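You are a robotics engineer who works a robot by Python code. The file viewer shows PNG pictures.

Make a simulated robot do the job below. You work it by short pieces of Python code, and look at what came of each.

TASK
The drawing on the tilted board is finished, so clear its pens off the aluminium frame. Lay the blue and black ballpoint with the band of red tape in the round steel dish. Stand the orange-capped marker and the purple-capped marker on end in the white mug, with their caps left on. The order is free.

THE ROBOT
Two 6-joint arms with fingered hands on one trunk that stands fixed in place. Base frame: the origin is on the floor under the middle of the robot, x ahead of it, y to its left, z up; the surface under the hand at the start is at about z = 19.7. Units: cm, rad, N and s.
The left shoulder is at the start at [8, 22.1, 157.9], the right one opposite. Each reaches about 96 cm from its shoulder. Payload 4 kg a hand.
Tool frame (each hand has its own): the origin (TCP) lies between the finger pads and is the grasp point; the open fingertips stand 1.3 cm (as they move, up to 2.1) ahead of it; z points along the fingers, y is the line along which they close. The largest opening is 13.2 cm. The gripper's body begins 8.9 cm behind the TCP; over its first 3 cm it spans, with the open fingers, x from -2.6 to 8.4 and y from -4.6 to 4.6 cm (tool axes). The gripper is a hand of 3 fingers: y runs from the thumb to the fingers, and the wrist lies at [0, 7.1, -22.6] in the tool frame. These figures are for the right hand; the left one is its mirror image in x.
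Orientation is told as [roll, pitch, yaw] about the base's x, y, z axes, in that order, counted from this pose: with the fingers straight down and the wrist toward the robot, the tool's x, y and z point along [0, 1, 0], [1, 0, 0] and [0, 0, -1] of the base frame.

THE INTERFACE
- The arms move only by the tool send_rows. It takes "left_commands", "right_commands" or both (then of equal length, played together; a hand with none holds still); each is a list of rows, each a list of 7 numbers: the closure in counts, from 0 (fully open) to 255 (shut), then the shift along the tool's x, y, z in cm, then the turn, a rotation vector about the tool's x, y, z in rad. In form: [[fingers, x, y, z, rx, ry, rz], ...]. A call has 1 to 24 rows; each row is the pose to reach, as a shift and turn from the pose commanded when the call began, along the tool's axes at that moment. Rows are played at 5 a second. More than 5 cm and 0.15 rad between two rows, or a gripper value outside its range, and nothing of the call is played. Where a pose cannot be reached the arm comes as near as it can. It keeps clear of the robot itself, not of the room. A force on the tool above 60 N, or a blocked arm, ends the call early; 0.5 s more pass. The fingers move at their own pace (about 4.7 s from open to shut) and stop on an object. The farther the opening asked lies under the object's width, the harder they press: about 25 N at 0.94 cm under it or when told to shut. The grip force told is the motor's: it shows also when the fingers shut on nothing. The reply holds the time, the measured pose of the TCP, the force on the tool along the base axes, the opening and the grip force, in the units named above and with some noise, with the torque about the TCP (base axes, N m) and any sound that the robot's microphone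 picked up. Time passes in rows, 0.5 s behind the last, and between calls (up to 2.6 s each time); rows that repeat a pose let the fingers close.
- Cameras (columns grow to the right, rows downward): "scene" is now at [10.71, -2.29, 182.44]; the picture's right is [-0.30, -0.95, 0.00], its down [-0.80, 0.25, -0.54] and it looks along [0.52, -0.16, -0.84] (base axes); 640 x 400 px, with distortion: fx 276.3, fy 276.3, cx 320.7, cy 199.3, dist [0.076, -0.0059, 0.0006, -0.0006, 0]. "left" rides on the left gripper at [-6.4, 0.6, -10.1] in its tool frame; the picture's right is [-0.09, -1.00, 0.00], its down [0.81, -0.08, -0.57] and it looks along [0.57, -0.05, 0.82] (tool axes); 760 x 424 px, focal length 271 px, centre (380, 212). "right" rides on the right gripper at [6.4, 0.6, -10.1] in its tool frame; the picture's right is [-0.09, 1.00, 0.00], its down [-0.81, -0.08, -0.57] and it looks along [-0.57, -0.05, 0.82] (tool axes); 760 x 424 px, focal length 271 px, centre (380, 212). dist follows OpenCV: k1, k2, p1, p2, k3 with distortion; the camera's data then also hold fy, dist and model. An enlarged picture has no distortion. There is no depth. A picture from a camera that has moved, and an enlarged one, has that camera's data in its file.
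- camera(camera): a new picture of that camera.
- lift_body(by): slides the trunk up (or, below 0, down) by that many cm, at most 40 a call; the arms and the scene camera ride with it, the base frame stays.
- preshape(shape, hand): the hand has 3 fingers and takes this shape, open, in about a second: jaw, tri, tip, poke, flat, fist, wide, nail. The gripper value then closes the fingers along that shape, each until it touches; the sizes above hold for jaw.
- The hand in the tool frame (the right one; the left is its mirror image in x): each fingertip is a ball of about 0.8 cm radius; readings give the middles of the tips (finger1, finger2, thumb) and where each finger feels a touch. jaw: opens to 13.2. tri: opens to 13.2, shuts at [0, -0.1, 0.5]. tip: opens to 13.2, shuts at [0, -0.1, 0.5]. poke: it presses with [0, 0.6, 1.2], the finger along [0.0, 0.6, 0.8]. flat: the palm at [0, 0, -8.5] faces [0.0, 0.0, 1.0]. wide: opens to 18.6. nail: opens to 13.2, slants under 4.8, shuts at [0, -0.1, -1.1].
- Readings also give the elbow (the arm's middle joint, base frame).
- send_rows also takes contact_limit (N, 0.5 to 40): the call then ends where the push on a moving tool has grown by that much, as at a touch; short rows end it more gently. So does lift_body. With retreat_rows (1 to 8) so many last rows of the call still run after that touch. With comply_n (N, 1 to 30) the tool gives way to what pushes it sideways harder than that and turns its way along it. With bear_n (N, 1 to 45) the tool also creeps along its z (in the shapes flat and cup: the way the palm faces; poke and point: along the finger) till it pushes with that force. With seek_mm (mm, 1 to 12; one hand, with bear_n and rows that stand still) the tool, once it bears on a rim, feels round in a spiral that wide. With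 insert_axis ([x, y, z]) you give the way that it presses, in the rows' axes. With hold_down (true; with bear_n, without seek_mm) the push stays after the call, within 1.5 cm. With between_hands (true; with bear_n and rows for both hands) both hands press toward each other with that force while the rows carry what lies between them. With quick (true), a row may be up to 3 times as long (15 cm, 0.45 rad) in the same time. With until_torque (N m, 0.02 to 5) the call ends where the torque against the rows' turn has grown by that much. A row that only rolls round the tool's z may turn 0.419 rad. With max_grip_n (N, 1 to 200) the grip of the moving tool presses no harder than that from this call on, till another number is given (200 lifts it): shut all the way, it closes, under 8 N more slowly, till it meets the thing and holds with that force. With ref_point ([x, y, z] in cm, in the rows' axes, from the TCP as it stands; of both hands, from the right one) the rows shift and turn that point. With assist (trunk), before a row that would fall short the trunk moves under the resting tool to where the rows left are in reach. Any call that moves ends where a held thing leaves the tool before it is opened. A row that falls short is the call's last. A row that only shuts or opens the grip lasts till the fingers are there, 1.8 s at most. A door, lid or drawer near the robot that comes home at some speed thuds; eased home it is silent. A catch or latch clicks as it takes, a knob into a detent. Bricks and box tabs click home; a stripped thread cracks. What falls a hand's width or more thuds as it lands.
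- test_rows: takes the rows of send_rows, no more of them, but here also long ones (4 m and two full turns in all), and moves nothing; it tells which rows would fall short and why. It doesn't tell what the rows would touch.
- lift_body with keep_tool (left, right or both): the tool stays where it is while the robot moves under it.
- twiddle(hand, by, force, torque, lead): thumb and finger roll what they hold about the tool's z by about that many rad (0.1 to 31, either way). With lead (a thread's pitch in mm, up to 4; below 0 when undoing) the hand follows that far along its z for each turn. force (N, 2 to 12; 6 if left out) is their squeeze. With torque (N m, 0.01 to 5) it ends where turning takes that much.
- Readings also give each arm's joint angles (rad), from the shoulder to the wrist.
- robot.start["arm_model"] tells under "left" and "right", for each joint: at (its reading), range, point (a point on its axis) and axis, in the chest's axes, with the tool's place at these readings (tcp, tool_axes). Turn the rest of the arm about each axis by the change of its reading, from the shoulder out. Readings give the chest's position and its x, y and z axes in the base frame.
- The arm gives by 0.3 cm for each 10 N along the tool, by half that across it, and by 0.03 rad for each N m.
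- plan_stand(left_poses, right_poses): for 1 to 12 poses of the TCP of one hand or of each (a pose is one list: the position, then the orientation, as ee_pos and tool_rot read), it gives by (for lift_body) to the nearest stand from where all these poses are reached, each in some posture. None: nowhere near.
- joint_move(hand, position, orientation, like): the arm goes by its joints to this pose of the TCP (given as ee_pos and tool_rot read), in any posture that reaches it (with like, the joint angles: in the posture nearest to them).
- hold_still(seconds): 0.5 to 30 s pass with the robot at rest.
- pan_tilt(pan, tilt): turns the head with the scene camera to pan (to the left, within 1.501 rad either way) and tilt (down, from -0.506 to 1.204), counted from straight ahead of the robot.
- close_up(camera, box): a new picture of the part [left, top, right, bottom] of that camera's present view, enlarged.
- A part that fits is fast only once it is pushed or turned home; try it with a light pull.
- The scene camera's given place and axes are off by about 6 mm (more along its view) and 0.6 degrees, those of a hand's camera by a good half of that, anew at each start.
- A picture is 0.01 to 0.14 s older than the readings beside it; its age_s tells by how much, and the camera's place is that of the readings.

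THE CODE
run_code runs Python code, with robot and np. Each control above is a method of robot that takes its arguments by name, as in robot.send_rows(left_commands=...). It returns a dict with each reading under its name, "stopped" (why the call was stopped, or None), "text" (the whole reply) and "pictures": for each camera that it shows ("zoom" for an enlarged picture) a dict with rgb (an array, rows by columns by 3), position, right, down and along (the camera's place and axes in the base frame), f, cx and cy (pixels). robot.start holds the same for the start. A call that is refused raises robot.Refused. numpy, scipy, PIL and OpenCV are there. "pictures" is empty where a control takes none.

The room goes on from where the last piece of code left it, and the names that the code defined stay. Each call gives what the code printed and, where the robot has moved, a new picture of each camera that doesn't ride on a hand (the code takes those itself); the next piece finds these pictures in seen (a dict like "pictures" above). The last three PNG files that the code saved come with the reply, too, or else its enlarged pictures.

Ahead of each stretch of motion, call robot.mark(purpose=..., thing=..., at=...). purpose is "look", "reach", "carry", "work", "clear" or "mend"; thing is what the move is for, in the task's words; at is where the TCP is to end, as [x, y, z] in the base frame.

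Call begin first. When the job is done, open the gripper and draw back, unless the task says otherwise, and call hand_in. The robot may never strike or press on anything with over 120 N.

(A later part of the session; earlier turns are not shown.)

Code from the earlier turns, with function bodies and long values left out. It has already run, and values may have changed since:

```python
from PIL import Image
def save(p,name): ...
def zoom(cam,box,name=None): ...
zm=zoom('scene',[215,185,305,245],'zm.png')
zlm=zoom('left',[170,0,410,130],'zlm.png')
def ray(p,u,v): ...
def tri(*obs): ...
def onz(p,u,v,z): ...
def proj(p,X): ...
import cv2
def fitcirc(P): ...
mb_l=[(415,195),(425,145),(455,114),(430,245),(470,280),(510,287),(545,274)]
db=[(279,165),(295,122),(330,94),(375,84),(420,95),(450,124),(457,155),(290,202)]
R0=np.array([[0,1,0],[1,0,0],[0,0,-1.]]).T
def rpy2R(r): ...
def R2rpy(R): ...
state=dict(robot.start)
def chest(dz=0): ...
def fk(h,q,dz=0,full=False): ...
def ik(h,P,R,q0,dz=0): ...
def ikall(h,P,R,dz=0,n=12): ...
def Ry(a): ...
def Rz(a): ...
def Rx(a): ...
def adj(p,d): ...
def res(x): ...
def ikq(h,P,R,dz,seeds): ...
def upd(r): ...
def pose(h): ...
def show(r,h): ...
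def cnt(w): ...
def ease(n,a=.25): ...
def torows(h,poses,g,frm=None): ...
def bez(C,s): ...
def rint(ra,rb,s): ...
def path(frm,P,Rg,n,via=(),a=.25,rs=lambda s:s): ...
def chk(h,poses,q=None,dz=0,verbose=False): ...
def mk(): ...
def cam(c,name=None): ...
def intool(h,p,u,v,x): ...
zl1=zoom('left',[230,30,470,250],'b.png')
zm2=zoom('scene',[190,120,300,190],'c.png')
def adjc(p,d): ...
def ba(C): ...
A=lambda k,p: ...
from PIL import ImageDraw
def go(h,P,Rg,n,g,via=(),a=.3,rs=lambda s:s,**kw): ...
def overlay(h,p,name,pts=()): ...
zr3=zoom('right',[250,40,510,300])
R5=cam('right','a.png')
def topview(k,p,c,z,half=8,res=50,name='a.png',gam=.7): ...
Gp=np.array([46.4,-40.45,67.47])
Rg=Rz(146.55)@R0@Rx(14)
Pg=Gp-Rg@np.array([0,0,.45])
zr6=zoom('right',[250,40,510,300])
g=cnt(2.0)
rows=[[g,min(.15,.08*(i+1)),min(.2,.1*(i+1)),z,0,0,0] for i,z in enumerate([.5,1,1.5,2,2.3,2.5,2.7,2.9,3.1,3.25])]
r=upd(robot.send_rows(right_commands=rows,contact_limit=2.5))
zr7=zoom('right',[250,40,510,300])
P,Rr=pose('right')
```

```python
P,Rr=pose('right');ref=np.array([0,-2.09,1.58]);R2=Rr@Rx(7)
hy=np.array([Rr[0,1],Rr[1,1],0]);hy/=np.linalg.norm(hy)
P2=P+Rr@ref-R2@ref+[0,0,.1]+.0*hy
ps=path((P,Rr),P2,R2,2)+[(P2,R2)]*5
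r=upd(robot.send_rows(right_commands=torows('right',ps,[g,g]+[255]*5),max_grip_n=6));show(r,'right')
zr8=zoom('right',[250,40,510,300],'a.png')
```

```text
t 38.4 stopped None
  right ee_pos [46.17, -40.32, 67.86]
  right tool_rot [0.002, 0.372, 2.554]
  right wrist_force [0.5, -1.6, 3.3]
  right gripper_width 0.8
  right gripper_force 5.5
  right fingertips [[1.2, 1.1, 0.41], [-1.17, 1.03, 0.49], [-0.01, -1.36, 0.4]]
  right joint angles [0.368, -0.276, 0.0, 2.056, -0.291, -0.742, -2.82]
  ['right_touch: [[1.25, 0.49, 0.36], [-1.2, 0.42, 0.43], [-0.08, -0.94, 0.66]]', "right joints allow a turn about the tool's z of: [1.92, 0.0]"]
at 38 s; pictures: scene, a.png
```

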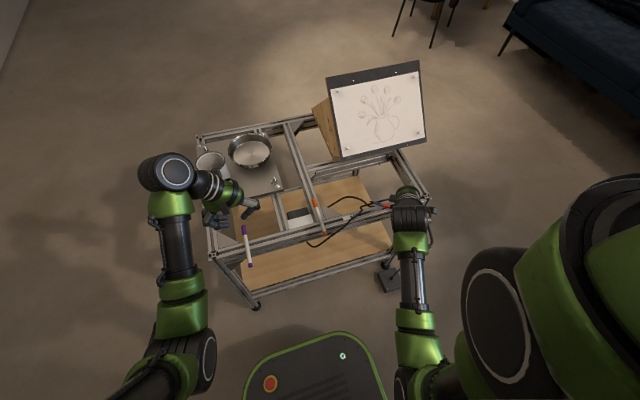

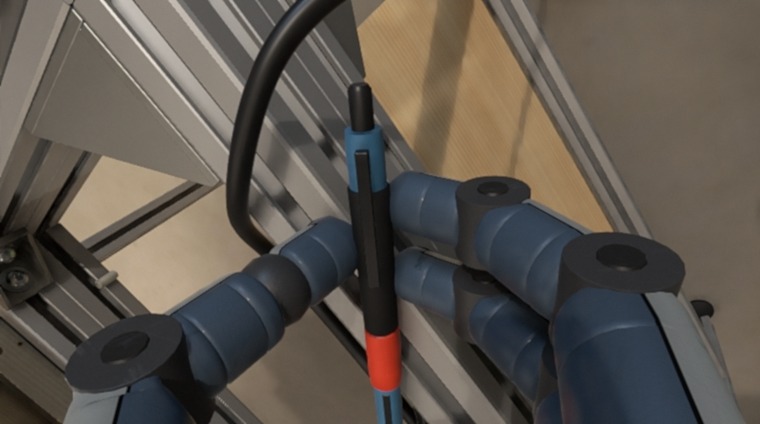

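```python
robot.mark(purpose='carry',thing='blue and black ballpoint with the band of red tape',at=[81.5,-2.3,71.5])
P,Rr=pose('right')
r=upd(robot.send_rows(right_commands=torows('right',[(P+[0,0,z],Rr) for z in [.25,.6,1.2,2,2.8,3.6]],255)));show(r,'right')
R9=cam('right','a.png');zr9=zoom('right',[230,60,530,360],'b.png')
```

```text
t 40.1 stopped None
  right ee_pos [46.2, -40.35, 71.29]
  right tool_rot [0.004, 0.367, 2.554]
  right wrist_force [0.4, -0.1, 0.2]
  right gripper_width 0.79
  right gripper_force 5.8
  right fingertips [[1.2, 1.1, 0.41], [-1.17, 1.03, 0.49], [-0.01, -1.36, 0.4]]
  right joint angles [0.368, -0.26, 0.0, 2.149, -0.262, -0.85, -2.861]
  ['right_touch: [[1.19, 0.51, 0.39], [-1.07, 0.39, 0.46], [0.04, -0.64, 0.24]]', "right joints allow a turn about the tool's z of: [1.745, 0.0]"]
at 40 s; pictures: scene, a.png, b.png
```

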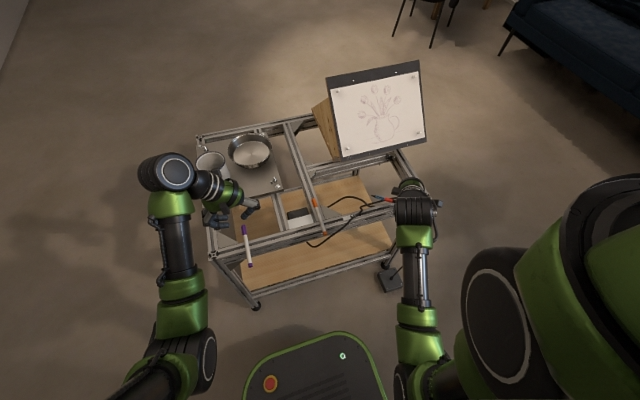

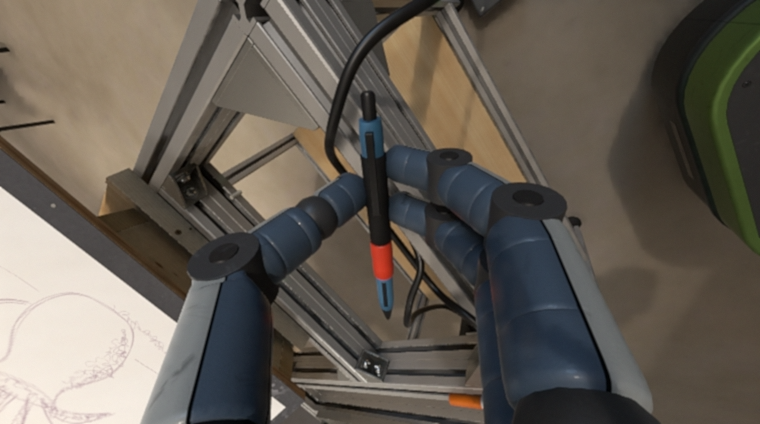

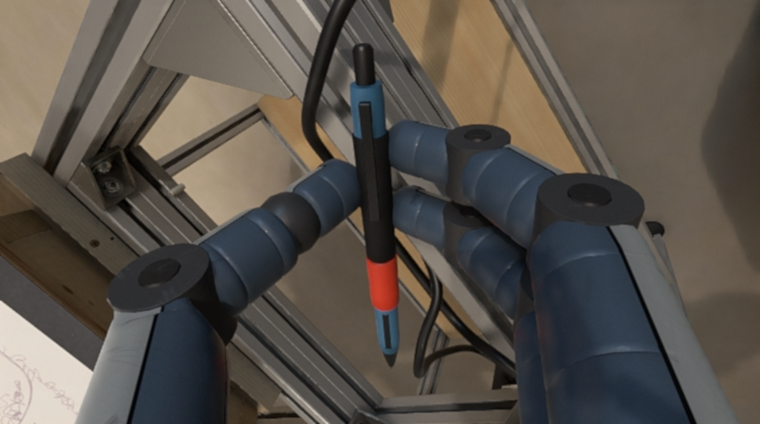

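```python
def intoolz(h,p,u,v,z):
    P,Rr=pose(h);o,d=ray(A(h[0],p),u,v);o=Rr.T@(o-P);d=Rr.T@d
    return (o+d*(z-o[2])/d[2]).round(2)
tipT=intoolz('right',zr9,391,368,.33);tailT=intoolz('right',zr9,362,46,.33);print(tipT,tailT)
cT=np.array([-2.85,-.15,.33])
Rd=Rz(180)@R0@Rx(21);Pd=np.array([81.5,.5,76.0])-Rd@cT
via=[[46.5,-37,82],[66,-12,86],[80,-3,81]]
ps=path(pose('right'),Pd,Rd,24,via,a=.25);print(chk('right',ps))
t=robot.test_rows(right_commands=torows('right',ps,255))['text'];print(t)
if 'fall short' not in t:
    r=upd(robot.send_rows(right_commands=torows('right',ps,255)));show(r,'right')
    R10=cam('right','a.png');zs10=zoom('scene',[190,110,310,190],'b.png')
```

```text
[-10.31  -0.35   0.33] [4.   0.   0.33]
maxerr 0.0 min [-0.331 -0.247  0.     0.961 -0.495 -1.215 -2.89 ] max [ 0.364  0.724  0.     2.245 -0.244 -0.696 -2.595] maxstep 0.12
[-0.323  0.724  0.     0.961 -0.448 -0.696 -2.627]
every row is in reach
right fingertips at the last pose, as now bent (base frame): [[80.3, -3.5, 75.5], [80.3, -1.1, 75.5], [82.5, -2.3, 76.4]]
t 45.5 stopped None
  right ee_pos [81.17, -2.11, 76.38]
  right tool_rot [0.0, 0.37, -3.138]
  right wrist_force [0.1, 0.2, 0.0]
  right gripper_width 0.6
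  right gripper_force 6.8
  right fingertips [[1.19, 0.95, 0.49], [-1.17, 1.03, 0.49], [-0.01, -1.36, 0.4]]
  right joint angles [-0.328, 0.698, 0.0, 1.021, -0.438, -0.723, -2.644]
  ['right_touch: [[1.24, 0.42, 0.4], [-1.13, 0.32, 0.38], [0.04, -0.72, 0.4]]', "right joints allow a turn about the tool's z of: [1.222, -0.175]"]
at 45 s; pictures: scene, a.png, b.png
```

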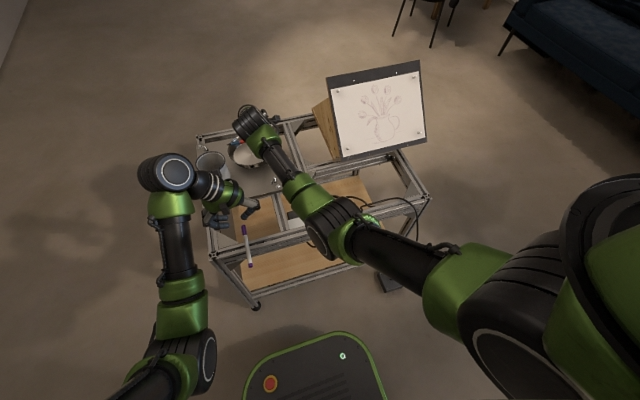

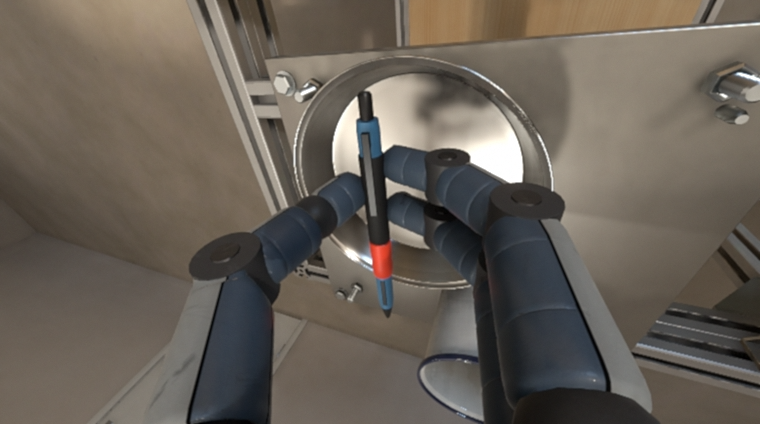

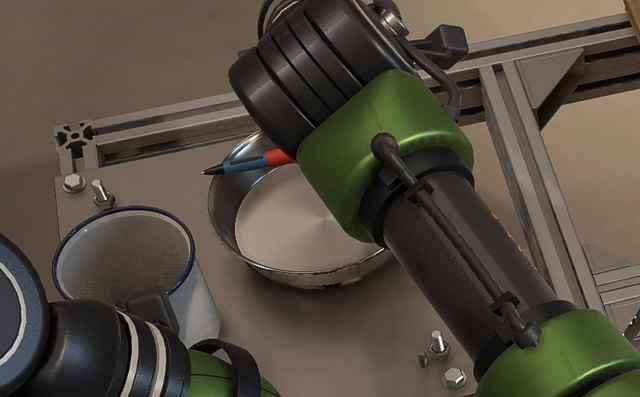

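```python
zr10=zoom('right',[260,40,600,330],'a.png')
d_r=[(293,160),(303,115),(335,78),(375,59),(415,55),(470,69),(515,100),(545,145),(553,180),(302,205),(335,248),(410,284),(455,288)]
db_r=[(333,155),(342,115),(385,79),(420,72),(465,83),(500,110),(520,145),(524,175)]
for z in [71.5,72,72.5,73]: print(z,fitcirc([onz(A('r',R10),*q,z) for q in d_r]))
for z in [68.5,69,69.5,70]: print('floor',z,fitcirc([onz(A('r',R10),*q,z) for q in db_r]),fitcirc([onz(A('s',zm),*q,z) for q in db]))
print('tip',tri((A('r',R10),388,319),(A('s',zs10),200,173)))
print('bolt',tri((A('r',R10),283,84),(A('s',zm2),418,76),(A('s',zm),421,38)),'pin',tri((A('r',R10),741,119),(A('s',zm2),464,347)))
P,Rr=pose('right');print(P+Rr@tipT,P+Rr@tailT)
```

```text
71.5 (array([81.62,  1.52,  8.35]), np.float64(0.22))
72 (array([81.45,  1.17,  8.06]), np.float64(0.21))
72.5 (array([81.28,  0.83,  7.76]), np.float64(0.2))
73 (array([81.11,  0.49,  7.47]), np.float64(0.2))
floor 68.5 (array([81.43,  1.34,  6.92]), np.float64(0.03)) (array([82.76,  0.61,  6.39]), np.float64(0.06))
floor 69 (array([81.29,  1.05,  6.71]), np.float64(0.03)) (array([82.45,  0.59,  6.36]), np.float64(0.06))
floor 69.5 (array([81.16,  0.78,  6.52]), np.float64(0.03)) (array([82.12,  0.58,  6.33]), np.float64(0.06))
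floor 70 (array([81.02,  0.49,  6.31]), np.float64(0.03)) (array([81.81,  0.57,  6.3 ]), np.float64(0.05))
tip (array([81.5 ,  7.5 , 76.57]), [0.26, 0.26])
bolt (array([90.59, -5.34, 69.94]), [0.46, 0.2, 0.27]) pin (array([67.58, -3.69, 70.29]), [0.05, 0.05])
[81.579  8.202 76.199] [81.304 -6.11  76.072]
at 45 s; pictures: a.png
```

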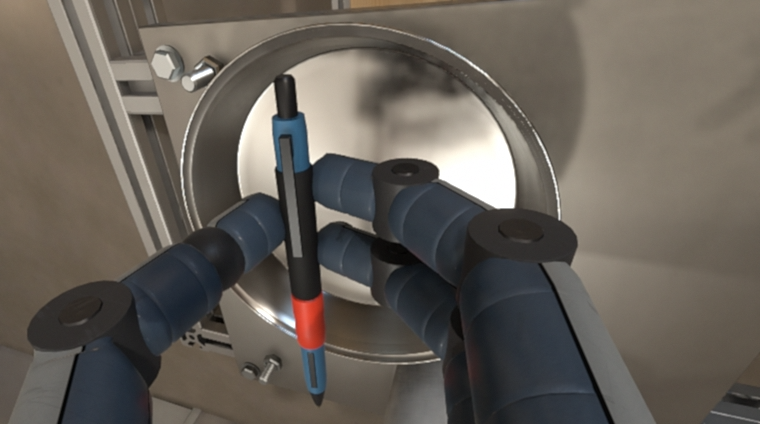

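```python
Rd2=Rz(180)@R0@Rx(16);Pd2=np.array([81.15,.55,71.9])-Rd2@np.array([-2.85,-.15,.3])
r=go('right',Pd2,Rd2,9,255,contact_limit=2.5)
zr11=zoom('right',[220,20,600,380],'a.png');zs11=zoom('scene',[215,120,295,180],'b.png')
```

```text
t 48.6 stopped None
  right ee_pos [80.86, -2.43, 72.14]
  right tool_rot [-0.001, 0.283, 3.141]
  right wrist_force [-0.2, 1.2, -0.3]
  right gripper_width 0.75
  right gripper_force 6.0
  right fingertips [[1.26, 1.09, 0.49], [-1.17, 1.03, 0.49], [-0.01, -1.36, 0.4]]
  right joint angles [-0.318, 0.754, 0.0, 0.834, -0.431, -0.674, -2.615]
  ['right_touch: [[1.2, 0.39, 0.4], [-1.08, 0.36, 0.36], [0.0, -0.63, 0.24]]', "right joints allow a turn about the tool's z of: [0.698, -0.175]"]
at 49 s; pictures: scene, a.png, b.png
```

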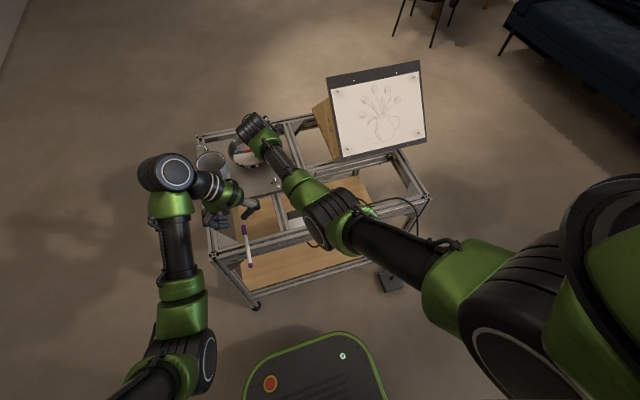

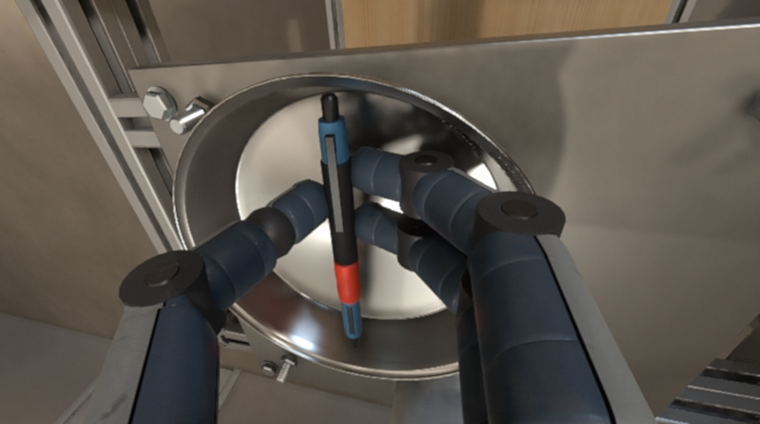

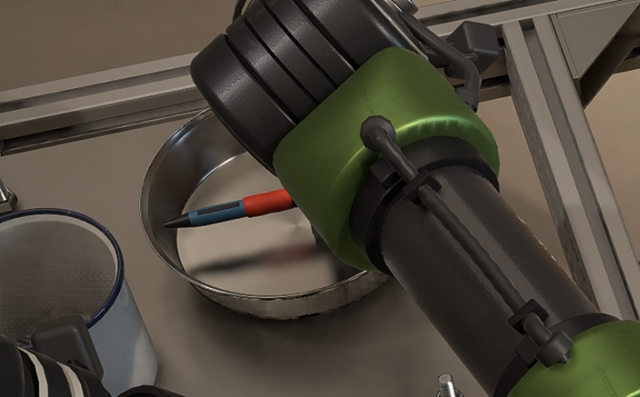

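```python
zoom('right',[325,70,405,140],'a.png');zoom('right',[350,280,430,350],'b.png');zoom('scene',[228,145,252,162],'c.png')
for p in (R10,zr11): print(p['f'],p['cx'],p['cy'])
d11=[(173,205),(187,135),(235,92),(320,73),(400,86),(470,123),(520,175),(185,255),(250,330),(330,368),(410,379)]
f11=[(235,190),(245,140),(280,106),(315,96),(480,158),(497,188),(300,298),(380,318),(430,314)]
for z in [72.5,73,73.3]: print(z,fitcirc([onz(A('r',zr11),*q,z) for q in d11]))
for z in [69.5,70,70.3]: print(z,fitcirc([onz(A('r',zr11),*q,z) for q in f11]))
```

```text
271.1 380.0 212.0
319.2 344.7 226.1
72.5 (array([81.32,  0.83,  7.81]), np.float64(0.18))
73 (array([81.1 ,  0.32,  7.38]), np.float64(0.17))
73.3 (array([80.97,  0.01,  7.13]), np.float64(0.16))
69.5 (array([81.32,  0.84,  6.63]), np.float64(0.3))
70 (array([81.15,  0.45,  6.36]), np.float64(0.28))
70.3 (array([81.05,  0.22,  6.19]), np.float64(0.28))
at 49 s; pictures: a.png, b.png, c.png
```

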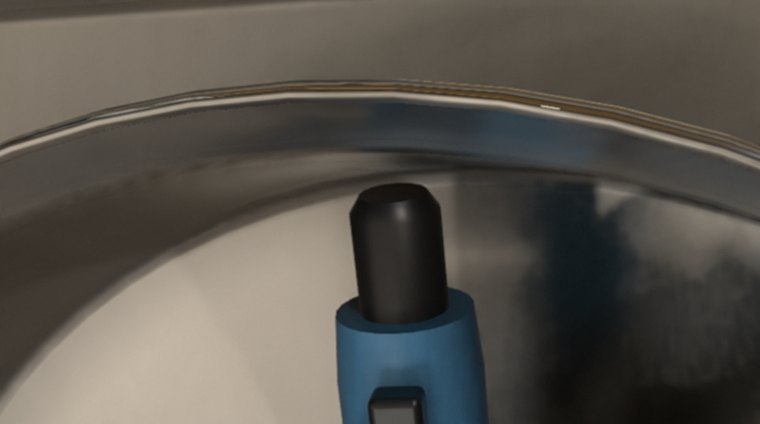

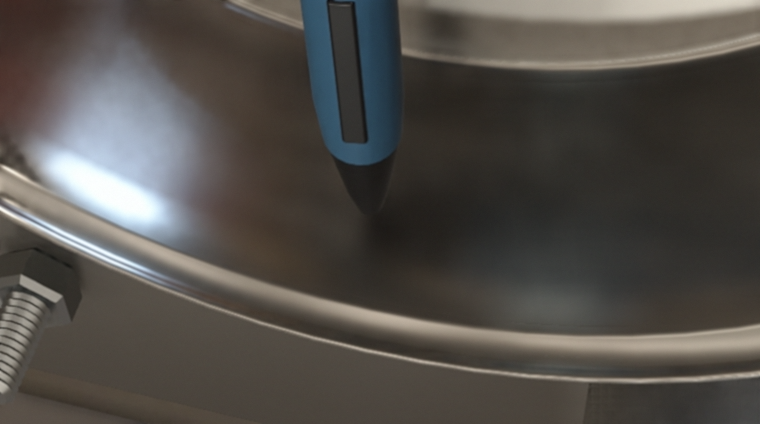

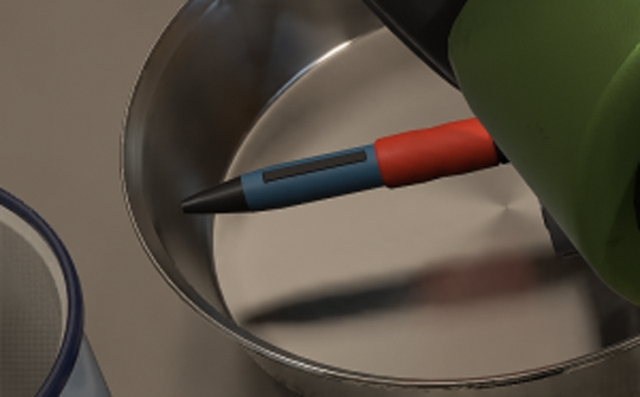

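```python
P,Rr=pose('right');P1=P+[0.1,-.2,-.3]
robot.mark(purpose='clear',thing='blue and black ballpoint with the band of red tape',at=[78.5,-3.0,80.0])
r=upd(robot.send_rows(right_commands=torows('right',[(P1,Rr)]*4,[255,cnt(2.4),cnt(2.4),cnt(2.4)])));show(r,'right')
zoom('right',[220,20,600,380],'a.png');zoom('scene',[215,120,295,180],'b.png');
```

```text
t 50.4 stopped None
  right ee_pos [81.0, -2.82, 71.74]
  right tool_rot [-0.001, 0.277, 3.139]
  right wrist_force [2.2, 1.3, 1.4]
  right gripper_width 2.35
  right gripper_force 0.2
  right fingertips [[1.15, 2.05, 0.57], [-1.22, 2.05, 0.54], [-0.01, -2.13, 0.39]]
  right joint angles [-0.312, 0.759, 0.0, 0.817, -0.429, -0.665, -2.616]
  ['right_touch: [[1.59, 4.79, -2.34], [-1.22, 1.91, 1.49], -]', "right joints allow a turn about the tool's z of: [0.698, -0.175]", 'heard: click']
at 50 s; pictures: scene, a.png, b.png
```

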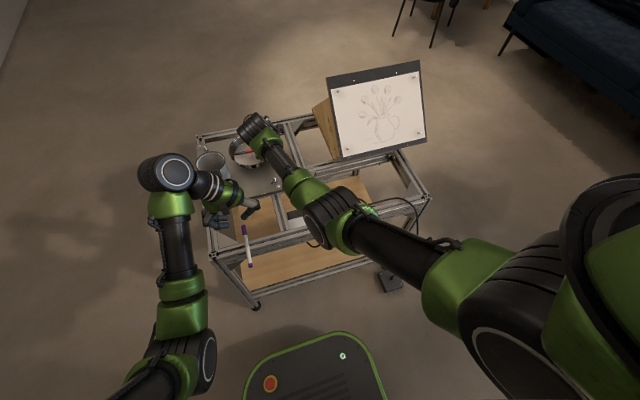

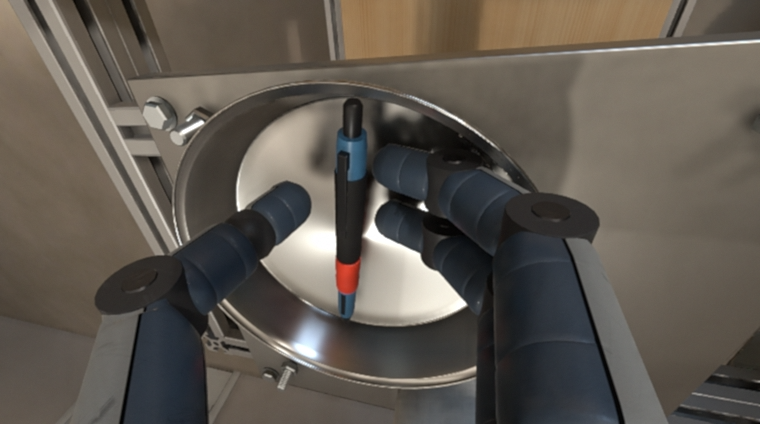

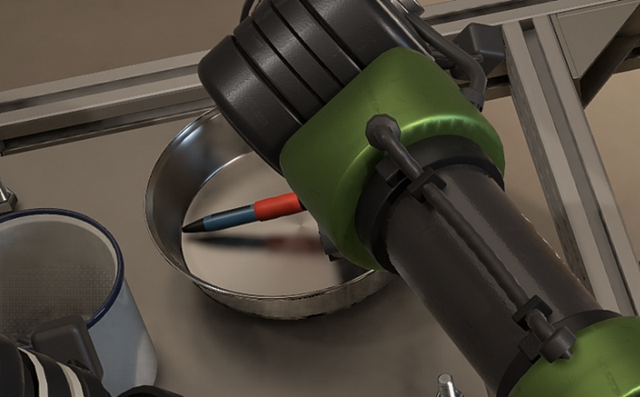

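```python
Rp=Rz(90)@R0@Rx(-10);Gpp=np.array([50.75,8.07,67.65]);Pp=Gpp-Rp@np.array([0,-.05,.45])
def mk():
    P,Rr=pose('right')
    return (path(pose('left'),Pp-Rp[:,2]*3.2,Rp,24,a=.3),
            path((P,Rr),[52,-36,86],Rz(160)@R0@Rx(16),24,via=[P+[0,0,8],P+[-2,0,15],[62,-18,87]],a=.3))
PL,PR=mk();chk('left',PL);chk('right',PR)
t=robot.test_rows(left_commands=torows('left',PL,cnt(2.1)),right_commands=torows('right',PR,cnt(2.4)))['text'];print(t)
if 'fall short' not in t:
    robot.mark(purpose='reach',thing='purple-capped marker',at=[float(v) for v in Pp.round(1)])
    r=upd(robot.preshape(shape='jaw',hand='left'))
    PL,PR=mk()
    r=upd(robot.send_rows(left_commands=torows('left',PL,cnt(2.1)),right_commands=torows('right',PR,cnt(2.4))));show(r,'left');show(r,'right')
    zl2=zoom('left',[230,30,530,310]);P,Rr=pose('left');L2=cam('left','b.png')
    overlay('left',zl2,'a.png',[P+Rr@np.array([x,0,(67.65-P[2])/Rr[2,2]]) for x in range(-5,10)])
    zs12=zoom('scene',[190,115,310,190],'c.png')
```

```text
maxerr 0.0 min [-0.264  0.213  0.     1.779  0.519 -1.952  2.007] max [-0.163  0.252  0.     1.954  0.75  -1.81   2.117] maxstep 0.01
maxerr 2.48 min [-0.321  0.086  0.     0.777 -0.434 -1.427 -3.002] max [ 0.238  0.778  0.     2.302 -0.136 -0.65  -2.607] maxstep 0.12
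right hand would fall short: row 21, 22, 23, 24 (row 21: joint 6 at its end (1 is at the shoulder); short by 2.4 cm and 0.0 rad; the last pose is in reach with the trunk moved by 30.0 cm; with assist the robot looks for a place from which the rows are in reach)
left fingertips at the last pose, as now bent (base frame): [[52.0, 9.4, 72.7], [49.6, 9.4, 72.7], [50.8, 4.8, 72.0]]
right fingertips at the last pose, as now bent (base frame): [[49.9, -36.4, 85.0], [50.7, -34.1, 85.0], [54.0, -36.6, 86.3]]
at 50 s; pictures: scene
```

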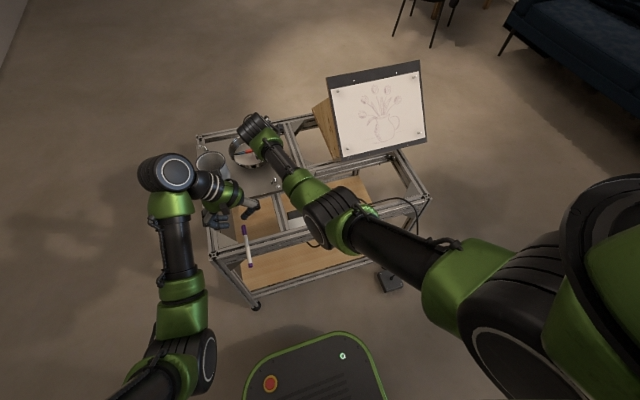

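```python
def mk():
    P,Rr=pose('right')
    return (path(pose('left'),Pp-Rp[:,2]*3.2,Rp,24,a=.3),
            path((P,Rr),[52,-39,86],Rz(140)@R0@Rx(16),24,via=[P+[0,0,8],P+[-2,0,15],[62,-18,87]],a=.3,rs=lambda s:s*s))
PL,PR=mk();chk('left',PL);chk('right',PR)
t=robot.test_rows(left_commands=torows('left',PL,cnt(2.1)),right_commands=torows('right',PR,cnt(2.4)))['text'];print(t)
if 'fall short' not in t:
    robot.mark(purpose='reach',thing='purple-capped marker',at=[float(v) for v in Pp.round(1)])
    r=upd(robot.preshape(shape='jaw',hand='left'))
    PL,PR=mk()
    r=upd(robot.send_rows(left_commands=torows('left',PL,cnt(2.1)),right_commands=torows('right',PR,cnt(2.4))));show(r,'left');show(r,'right')
    zl2=zoom('left',[230,30,530,310]);P,Rr=pose('left');L2=cam('left','b.png')
    overlay('left',zl2,'a.png',[P+Rr@np.array([x,0,(67.65-P[2])/Rr[2,2]]) for x in range(-5,10)])
    zs12=zoom('scene',[190,115,310,190],'c.png')
```

```text
maxerr 0.0 min [-0.264  0.213  0.     1.779  0.519 -1.952  2.007] max [-0.163  0.252  0.     1.954  0.75  -1.81   2.117] maxstep 0.01
maxerr 0.0 min [-0.312  0.141  0.     0.777 -0.444 -1.476 -2.836] max [ 0.246  0.778  0.     2.245 -0.372 -0.649 -2.609] maxstep 0.11
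every row is in reach
left fingertips at the last pose, as now bent (base frame): [[52.0, 9.4, 72.7], [49.6, 9.4, 72.7], [50.8, 4.8, 72.0]]
right fingertips at the last pose, as now bent (base frame): [[49.8, -38.6, 85.0], [51.4, -36.8, 85.0], [53.6, -40.2, 86.3]]
t 57.4 stopped None
  left ee_pos [50.73, 7.25, 71.36]
  left tool_rot [0.0, -0.168, 1.573]
  left wrist_force [0.4, -0.5, 0.2]
  left gripper_width 2.23
  left gripper_force 0.0
  left fingertips [[-1.17, 1.79, 0.48], [1.24, 1.79, 0.49], [-0.05, -1.93, 0.41]]
  left joint angles [-0.265, 0.206, 0.0, 1.794, 0.524, -1.808, 2.014]
  ["left joints allow a turn about the tool's z of: [0.349, -1.047]", "right joints allow a turn about the tool's z of: [1.047, -0.175]"]
t 57.4 stopped None
  right ee_pos [51.98, -38.7, 86.0]
  right tool_rot [0.001, 0.281, 2.444]
  right wrist_force [-0.4, 0.9, -0.4]
  right gripper_width 2.32
  right gripper_force 0.0
  right fingertips [[1.15, 2.05, 0.57], [-1.22, 2.05, 0.54], [-0.01, -2.13, 0.39]]
  right joint angles [0.237, 0.133, 0.0, 2.262, -0.379, -1.473, -2.834]
  ["left joints allow a turn about the tool's z of: [0.349, -1.047]", "right joints allow a turn about the tool's z of: [1.047, -0.175]"]
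at 57 s; pictures: scene, b.png, a.png, c.png
```

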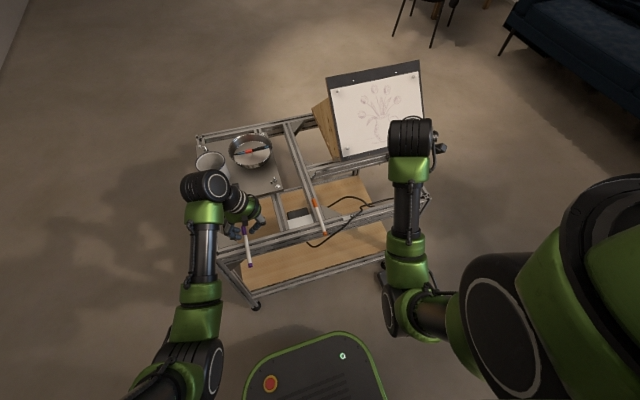

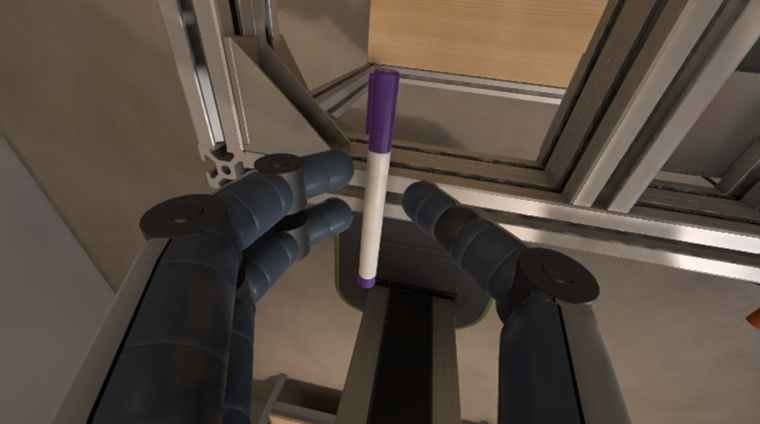

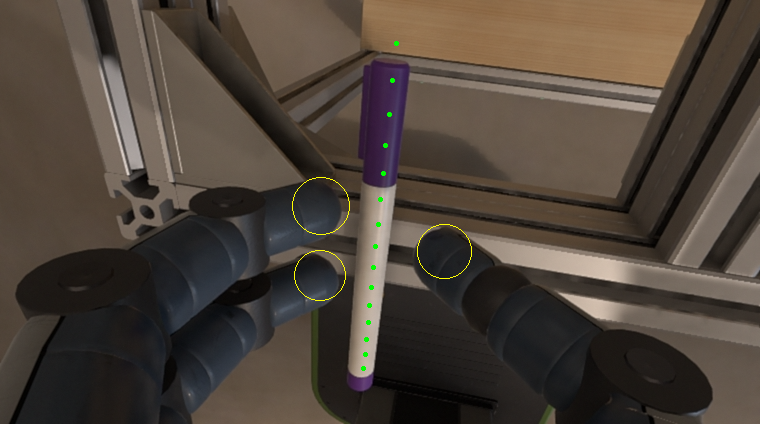

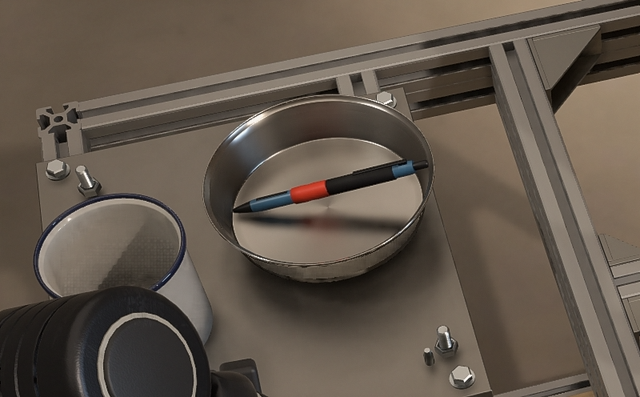

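```python
print('FL',tri((A('l',zl1),205,187),(A('l',zl2),146,212)))
print('pcb',tri((A('l',zl1),440,139),(A('l',zl2),378,187)))
topview('l',zl2,[50,9],67.1,name='a.png');topview('l',zl1,[50,9],67.1,name='b.png');topview('l',zl2,[50,9],67.7,name='c.png')
```

```text
FL (array([48.65, 17.53, 67.77]), [0.06, 0.06])
pcb (array([51.54,  7.99, 68.29]), [0.09, 0.09])
at 57 s; pictures: a.png, b.png, c.png
```

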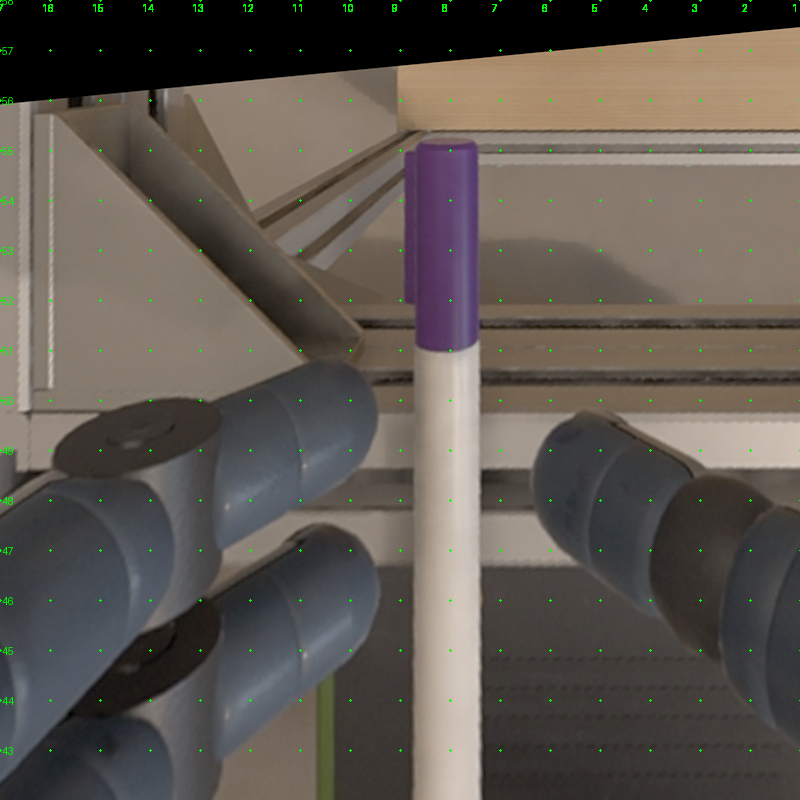

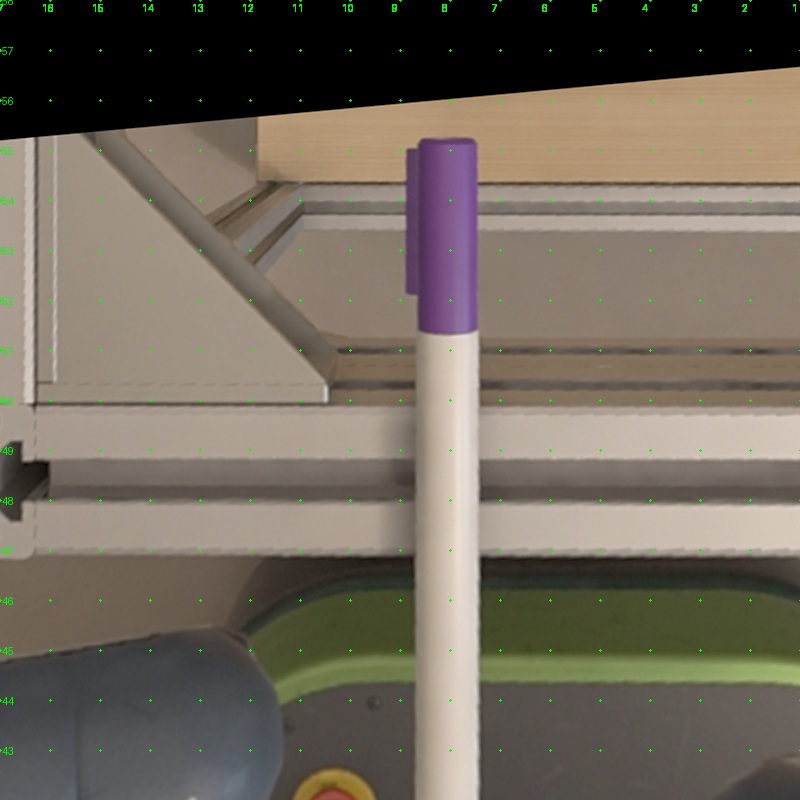

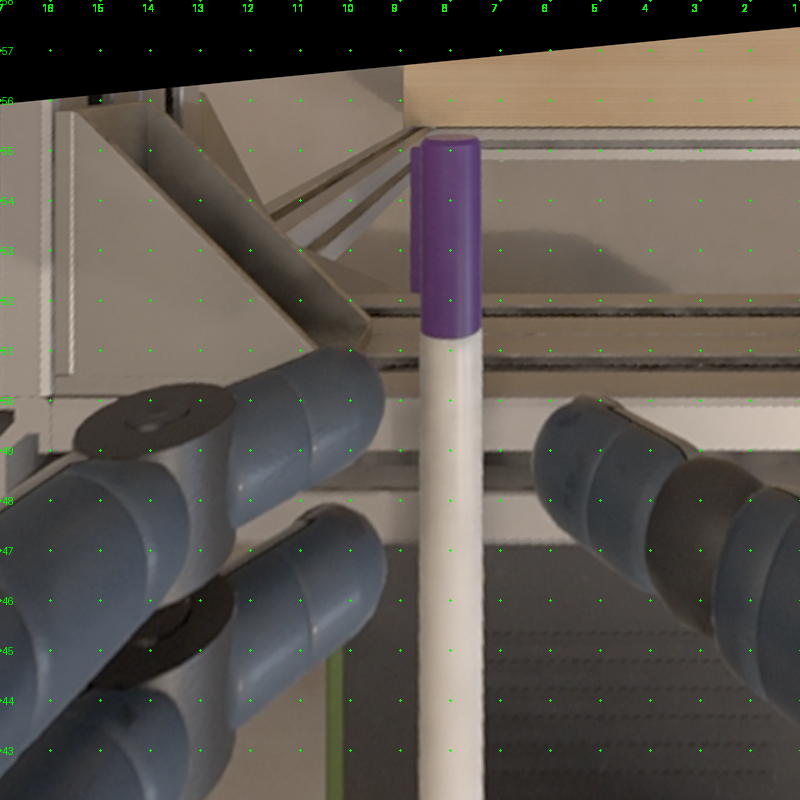

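```python
g=cnt(2.1)
rows=[[g,-min(.15,.08*(i+1)),min(.1,.05*(i+1)),z,0,0,0] for i,z in enumerate([.5,1,1.5,1.9,2.2,2.4,2.6,2.8,3.0,3.2,3.4])]
r=upd(robot.send_rows(left_commands=rows,contact_limit=2.5));show(r,'left')
zl3=zoom('left',[230,50,530,330]);P,Rr=pose('left')
overlay('left',zl3,'a.png',[P+Rr@np.array([x,0,.5]) for x in range(-5,10)])
print([ (P+Rr@np.array(t)).round(2) for t in state['left_fingertips']])
```

```text
t 60.5 stopped stopped in row 11 (left hand): the force on the tool changed by as much as was asked; the commanded pose now lies on the row's line, as far along as the tool got
  left ee_pos [50.96, 8.02, 68.21]
  left tool_rot [-0.001, -0.172, 1.573]
  left wrist_force [-0.2, -0.8, 1.6]
  left gripper_width 2.15
  left gripper_force 0.0
  left fingertips [[-1.17, 1.79, 0.48], [1.24, 1.79, 0.49], [-0.05, -1.93, 0.41]]
  left joint angles [-0.25, 0.182, 0.0, 1.728, 0.518, -1.74, 1.955]
  ['left_touch: [-, [1.27, 1.7, 1.5], -]', "left joints allow a turn about the tool's z of: [0.349, -1.047]", "stopped in row 11 (left hand): the force on the tool changed by as much as was asked; the commanded pose now lies on the row's line, as far along as the tool got"]
[array([52.13,  9.87, 68.04]), array([49.72,  9.86, 68.03]), array([51.01,  6.19, 67.48])]
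at 61 s; pictures: scene, a.png
```

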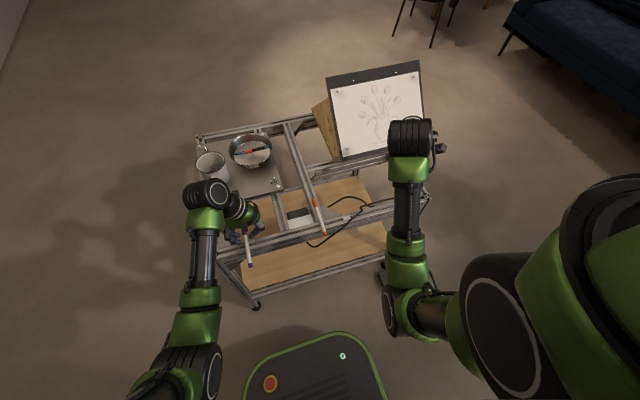

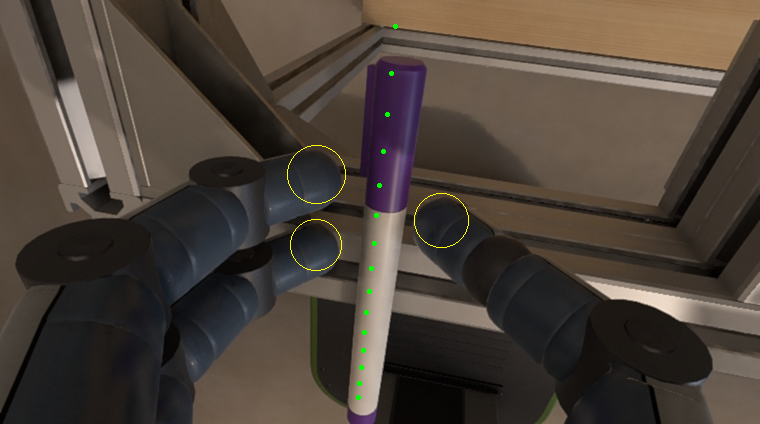

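```python
P,Rr=pose('left');ref=np.array([1.27,1.7,1.5]);R2=Rr@Rx(-4)
P2=P+Rr@ref-R2@ref+[0,-.08,.12]
ps=path((P,Rr),P2,R2,2)+[(P2,R2)]*4
r=upd(robot.send_rows(left_commands=torows('left',ps,[g,g]+[255]*4),max_grip_n=6));show(r,'left')
zl4=zoom('left',[230,50,530,330],'a.png')
```

```text
t 63.0 stopped None
  left ee_pos [50.82, 7.83, 68.18]
  left tool_rot [-0.003, -0.246, 1.573]
  left wrist_force [-0.2, 1.6, 2.2]
  left gripper_width 0.97
  left gripper_force 6.0
  left fingertips [[-1.25, 1.32, 0.51], [1.16, 1.38, 0.52], [-0.1, -1.15, 0.35]]
  left joint angles [-0.291, 0.194, 0.0, 1.716, 0.438, -1.747, 1.976]
  ['left_touch: [[-1.12, 0.71, 0.48], [1.35, 1.08, 1.09], [0.02, -0.47, 0.36]]', "left joints allow a turn about the tool's z of: [0.349, -1.047]"]
at 63 s; pictures: scene, a.png
```

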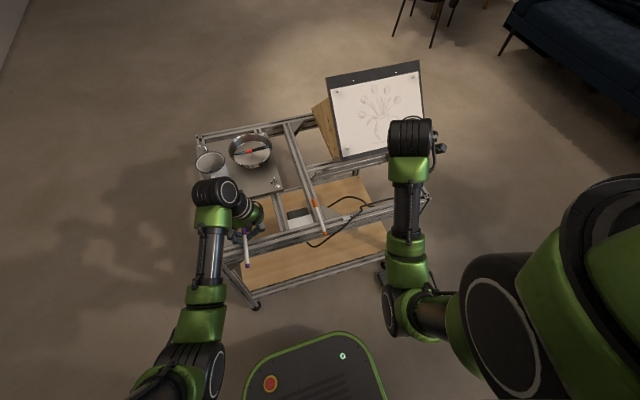

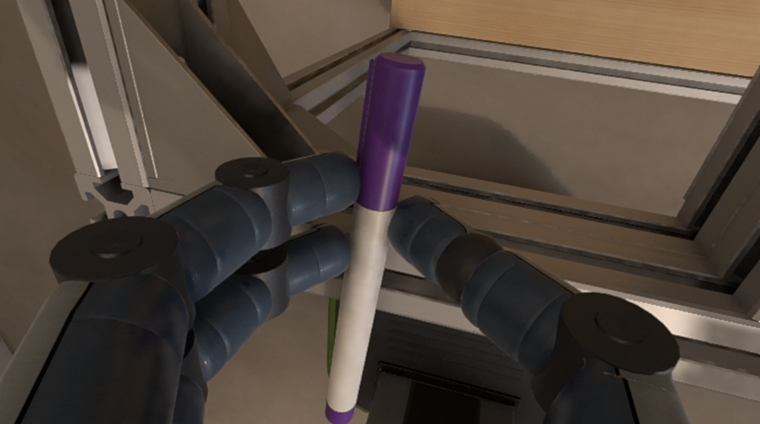

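```python
def mugR(beta,az,head=0):
    b,a,hd=np.radians([beta,az,head]);ax=np.array([np.sin(b)*np.cos(a),np.sin(b)*np.sin(a),np.cos(b)])
    z=np.array([np.cos(hd),np.sin(hd),0.]);z[2]=-(z@ax)/ax[2];z/=np.linalg.norm(z);x=-ax
    return np.array([x,np.cross(z,x),z]).T
Mc=np.array([75.5,13.1]);Rm=mugR(18,35);tailP=np.array([9.3,.3,.42])
Th=np.r_[Mc+.6*np.array([np.cos(.61),np.sin(.61)]),79.0];Ph=Th-Rm@tailP;print(Ph,Rm)
robot.mark(purpose='carry',thing='purple-capped marker',at=[float(v) for v in (Ph-[0,0,9.2]).round(1)])
P,Rr=pose('left')
via=[[50.8,8,82],[64,12,91]]
ps=path((P+[0,0,3],Rr),Ph,Rm,22,via,rs=lambda s:s**1.3);print(chk('left',ps));print(np.array([p+r_@tailP for p,r_ in ps]).round(1)[::2])
r=upd(robot.send_rows(left_commands=torows('left',[(P+[0,0,z],Rr) for z in [.25,.6,1.2,2,3]],255)));show(r,'left')
zl5=zoom('left',[230,50,530,330],'a.png')
```

```text
[77.954 14.797 88.004] [[-0.253 -0.046  0.966]
 [-0.177  0.984  0.   ]
 [-0.951 -0.171 -0.257]]
maxerr 0.0 min [-0.291  0.221  0.     1.596  0.446 -1.849  0.869] max [-0.007  0.295  0.     2.075  1.089 -0.786  2.019] maxstep 0.13
[-0.007  0.295  0.     1.596  1.089 -0.786  0.869]
[[41.5  8.2 71. ]
 [41.6  8.3 72.2]
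 [42.3  8.5 74.2]
 [44.2  9.  76.5]
 [47.3  9.6 78.4]
 [51.3 10.4 79.7]
 [56.3 11.2 80.4]
 [62.  12.  80.6]
 [68.3 12.7 80.2]
 [73.2 13.2 79.5]
 [75.7 13.4 79.1]]
t 64.5 stopped None
  left ee_pos [50.8, 7.97, 70.93]
  left tool_rot [-0.004, -0.242, 1.574]
  left wrist_force [0.0, 0.3, 0.1]
  left gripper_width 0.96
  left gripper_force 6.0
  left fingertips [[-1.25, 1.32, 0.51], [1.16, 1.38, 0.52], [-0.1, -1.15, 0.35]]
  left joint angles [-0.288, 0.213, 0.0, 1.777, 0.449, -1.819, 2.009]
  ['left_touch: [[-1.04, 0.67, 0.52], [1.14, 0.72, 0.55], [0.02, -0.49, 0.34]]', "left joints allow a turn about the tool's z of: [0.349, -1.047]"]
at 65 s; pictures: scene, a.png
```

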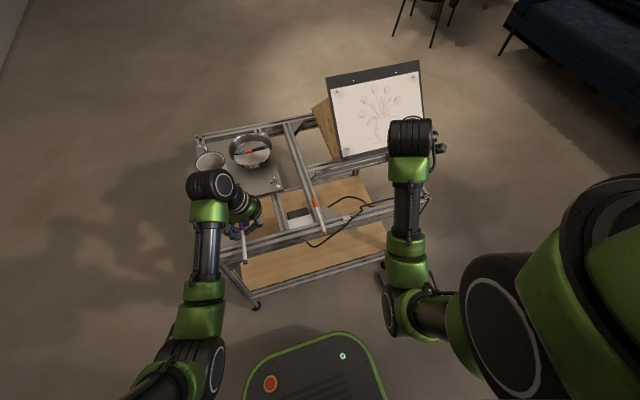

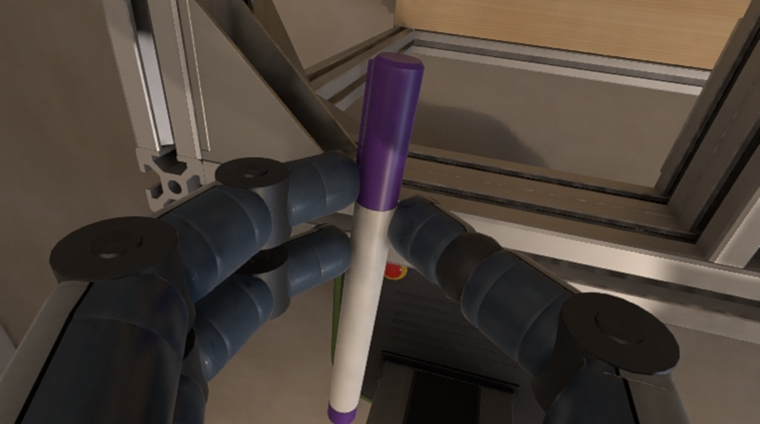

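```python
print(intoolz('left',zl5,342,416,.45),intoolz('left',zl5,399,63,.45))
r=go('left',Ph,Rm,20,255,via=via,a=.25,rs=lambda s:s**1.3)
L6=cam('left','a.png');zl6=zoom('left',[260,200,500,424],'b.png');zs13=zoom('scene',[160,90,280,190],'c.png')
```

```text
[10.47  0.81  0.45] [-4.39  0.    0.45]
t 69.2 stopped None
  left ee_pos [78.2, 14.72, 88.05]
  left tool_rot [-1.304, 0.173, 1.618]
  left wrist_force [0.1, 0.1, 0.6]
  left gripper_width 0.74
  left gripper_force 5.7
  left fingertips [[-1.25, 1.12, 0.47], [1.22, 1.28, 0.62], [0.09, -1.23, 0.38]]
  left joint angles [-0.01, 0.286, 0.0, 1.62, 1.075, -0.789, 0.888]
  ['left_touch: [[-1.17, 0.64, 0.46], [1.21, 0.61, 0.65], [0.02, -0.49, 0.49]]', "left joints allow a turn about the tool's z of: [4.887, -0.873]"]
at 69 s; pictures: scene, a.png, b.png, c.png
```

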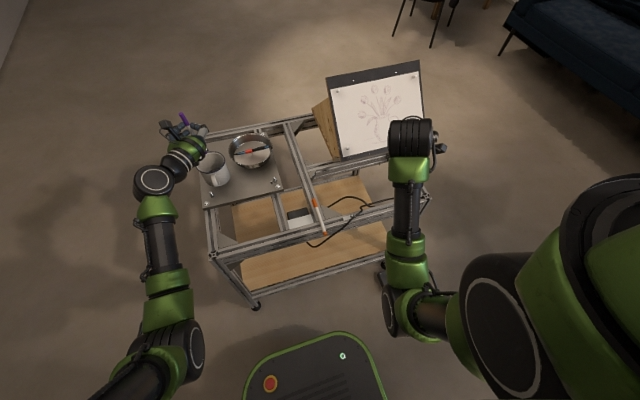

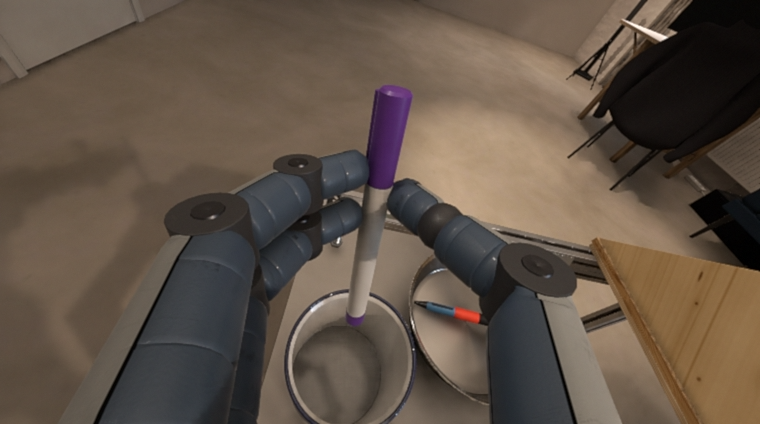

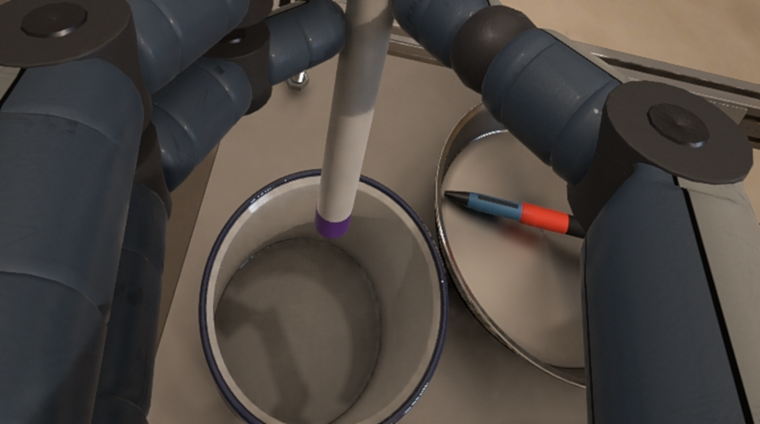

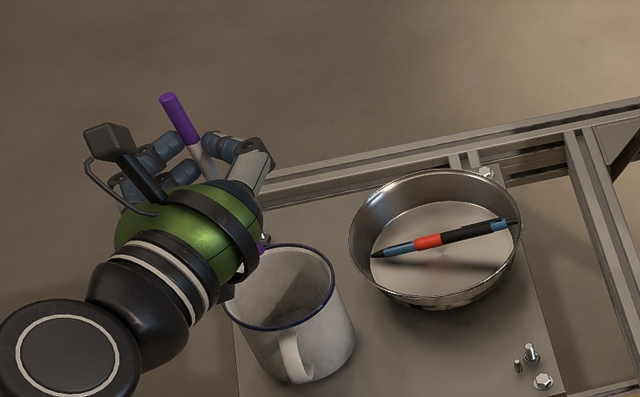

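```python
P,Rr=pose('left')
cap=tri((A('l',L6),395,92),(A('s',zs13),167,98));tail=tri((A('l',zl6),332,228),(A('s',zs13),257,249));print(cap,tail,Rr.T@(cap[0]-P),Rr.T@(tail[0]-P),np.linalg.norm(cap[0]-tail[0]))
mo=[(199,305),(210,250),(250,197),(310,169),(370,178),(420,225),(447,290),(440,360),(405,415),(210,370),(240,415)]
mi=[(214,310),(225,255),(260,207),(305,184),(370,193),(412,236),(433,295),(425,355),(385,415),(225,368),(260,415)]
mf=[(225,285),(260,250),(305,237),(350,253),(377,295),(381,335),(366,385),(335,420)]
for z in [76.5,77,77.5]: print(z,fitcirc([onz(A('l',zl6),*q,z) for q in mo]),fitcirc([onz(A('l',zl6),*q,z) for q in mi]))
for z in [69,69.5,70,70.5]: print(z,fitcirc([onz(A('l',zl6),*q,z) for q in mf]),fitcirc([onz(A('l',zlm),*q,z) for q in mb_l]))
```

```text
(array([80.2, 15.2, 92. ]), [0.31, 0.31]) (array([75.34, 13.57, 81.09]), [0.33, 0.33]) [-4.35  -0.301  0.906] [ 7.549  0.199 -0.955] 12.05423577005195
76.5 (array([74.58, 12.97,  4.44]), np.float64(0.12)) (array([74.47, 12.99,  3.94]), np.float64(0.09))
77 (array([74.47, 13.05,  4.33]), np.float64(0.12)) (array([74.35, 13.07,  3.84]), np.float64(0.09))
77.5 (array([74.35, 13.13,  4.22]), np.float64(0.12)) (array([74.24, 13.15,  3.75]), np.float64(0.08))
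69 (array([74.6 , 12.97,  3.94]), np.float64(0.06)) (array([75.64, 13.21,  3.94]), np.float64(0.06))
69.5 (array([74.52, 13.02,  3.87]), np.float64(0.05)) (array([75.56, 13.16,  3.9 ]), np.float64(0.05))
70 (array([74.43, 13.09,  3.8 ]), np.float64(0.05)) (array([75.48, 13.09,  3.86]), np.float64(0.05))
70.5 (array([74.35, 13.14,  3.73]), np.float64(0.05)) (array([75.4 , 13.03,  3.82]), np.float64(0.06))
at 69 s; pictures: none, as the robot has not moved
```

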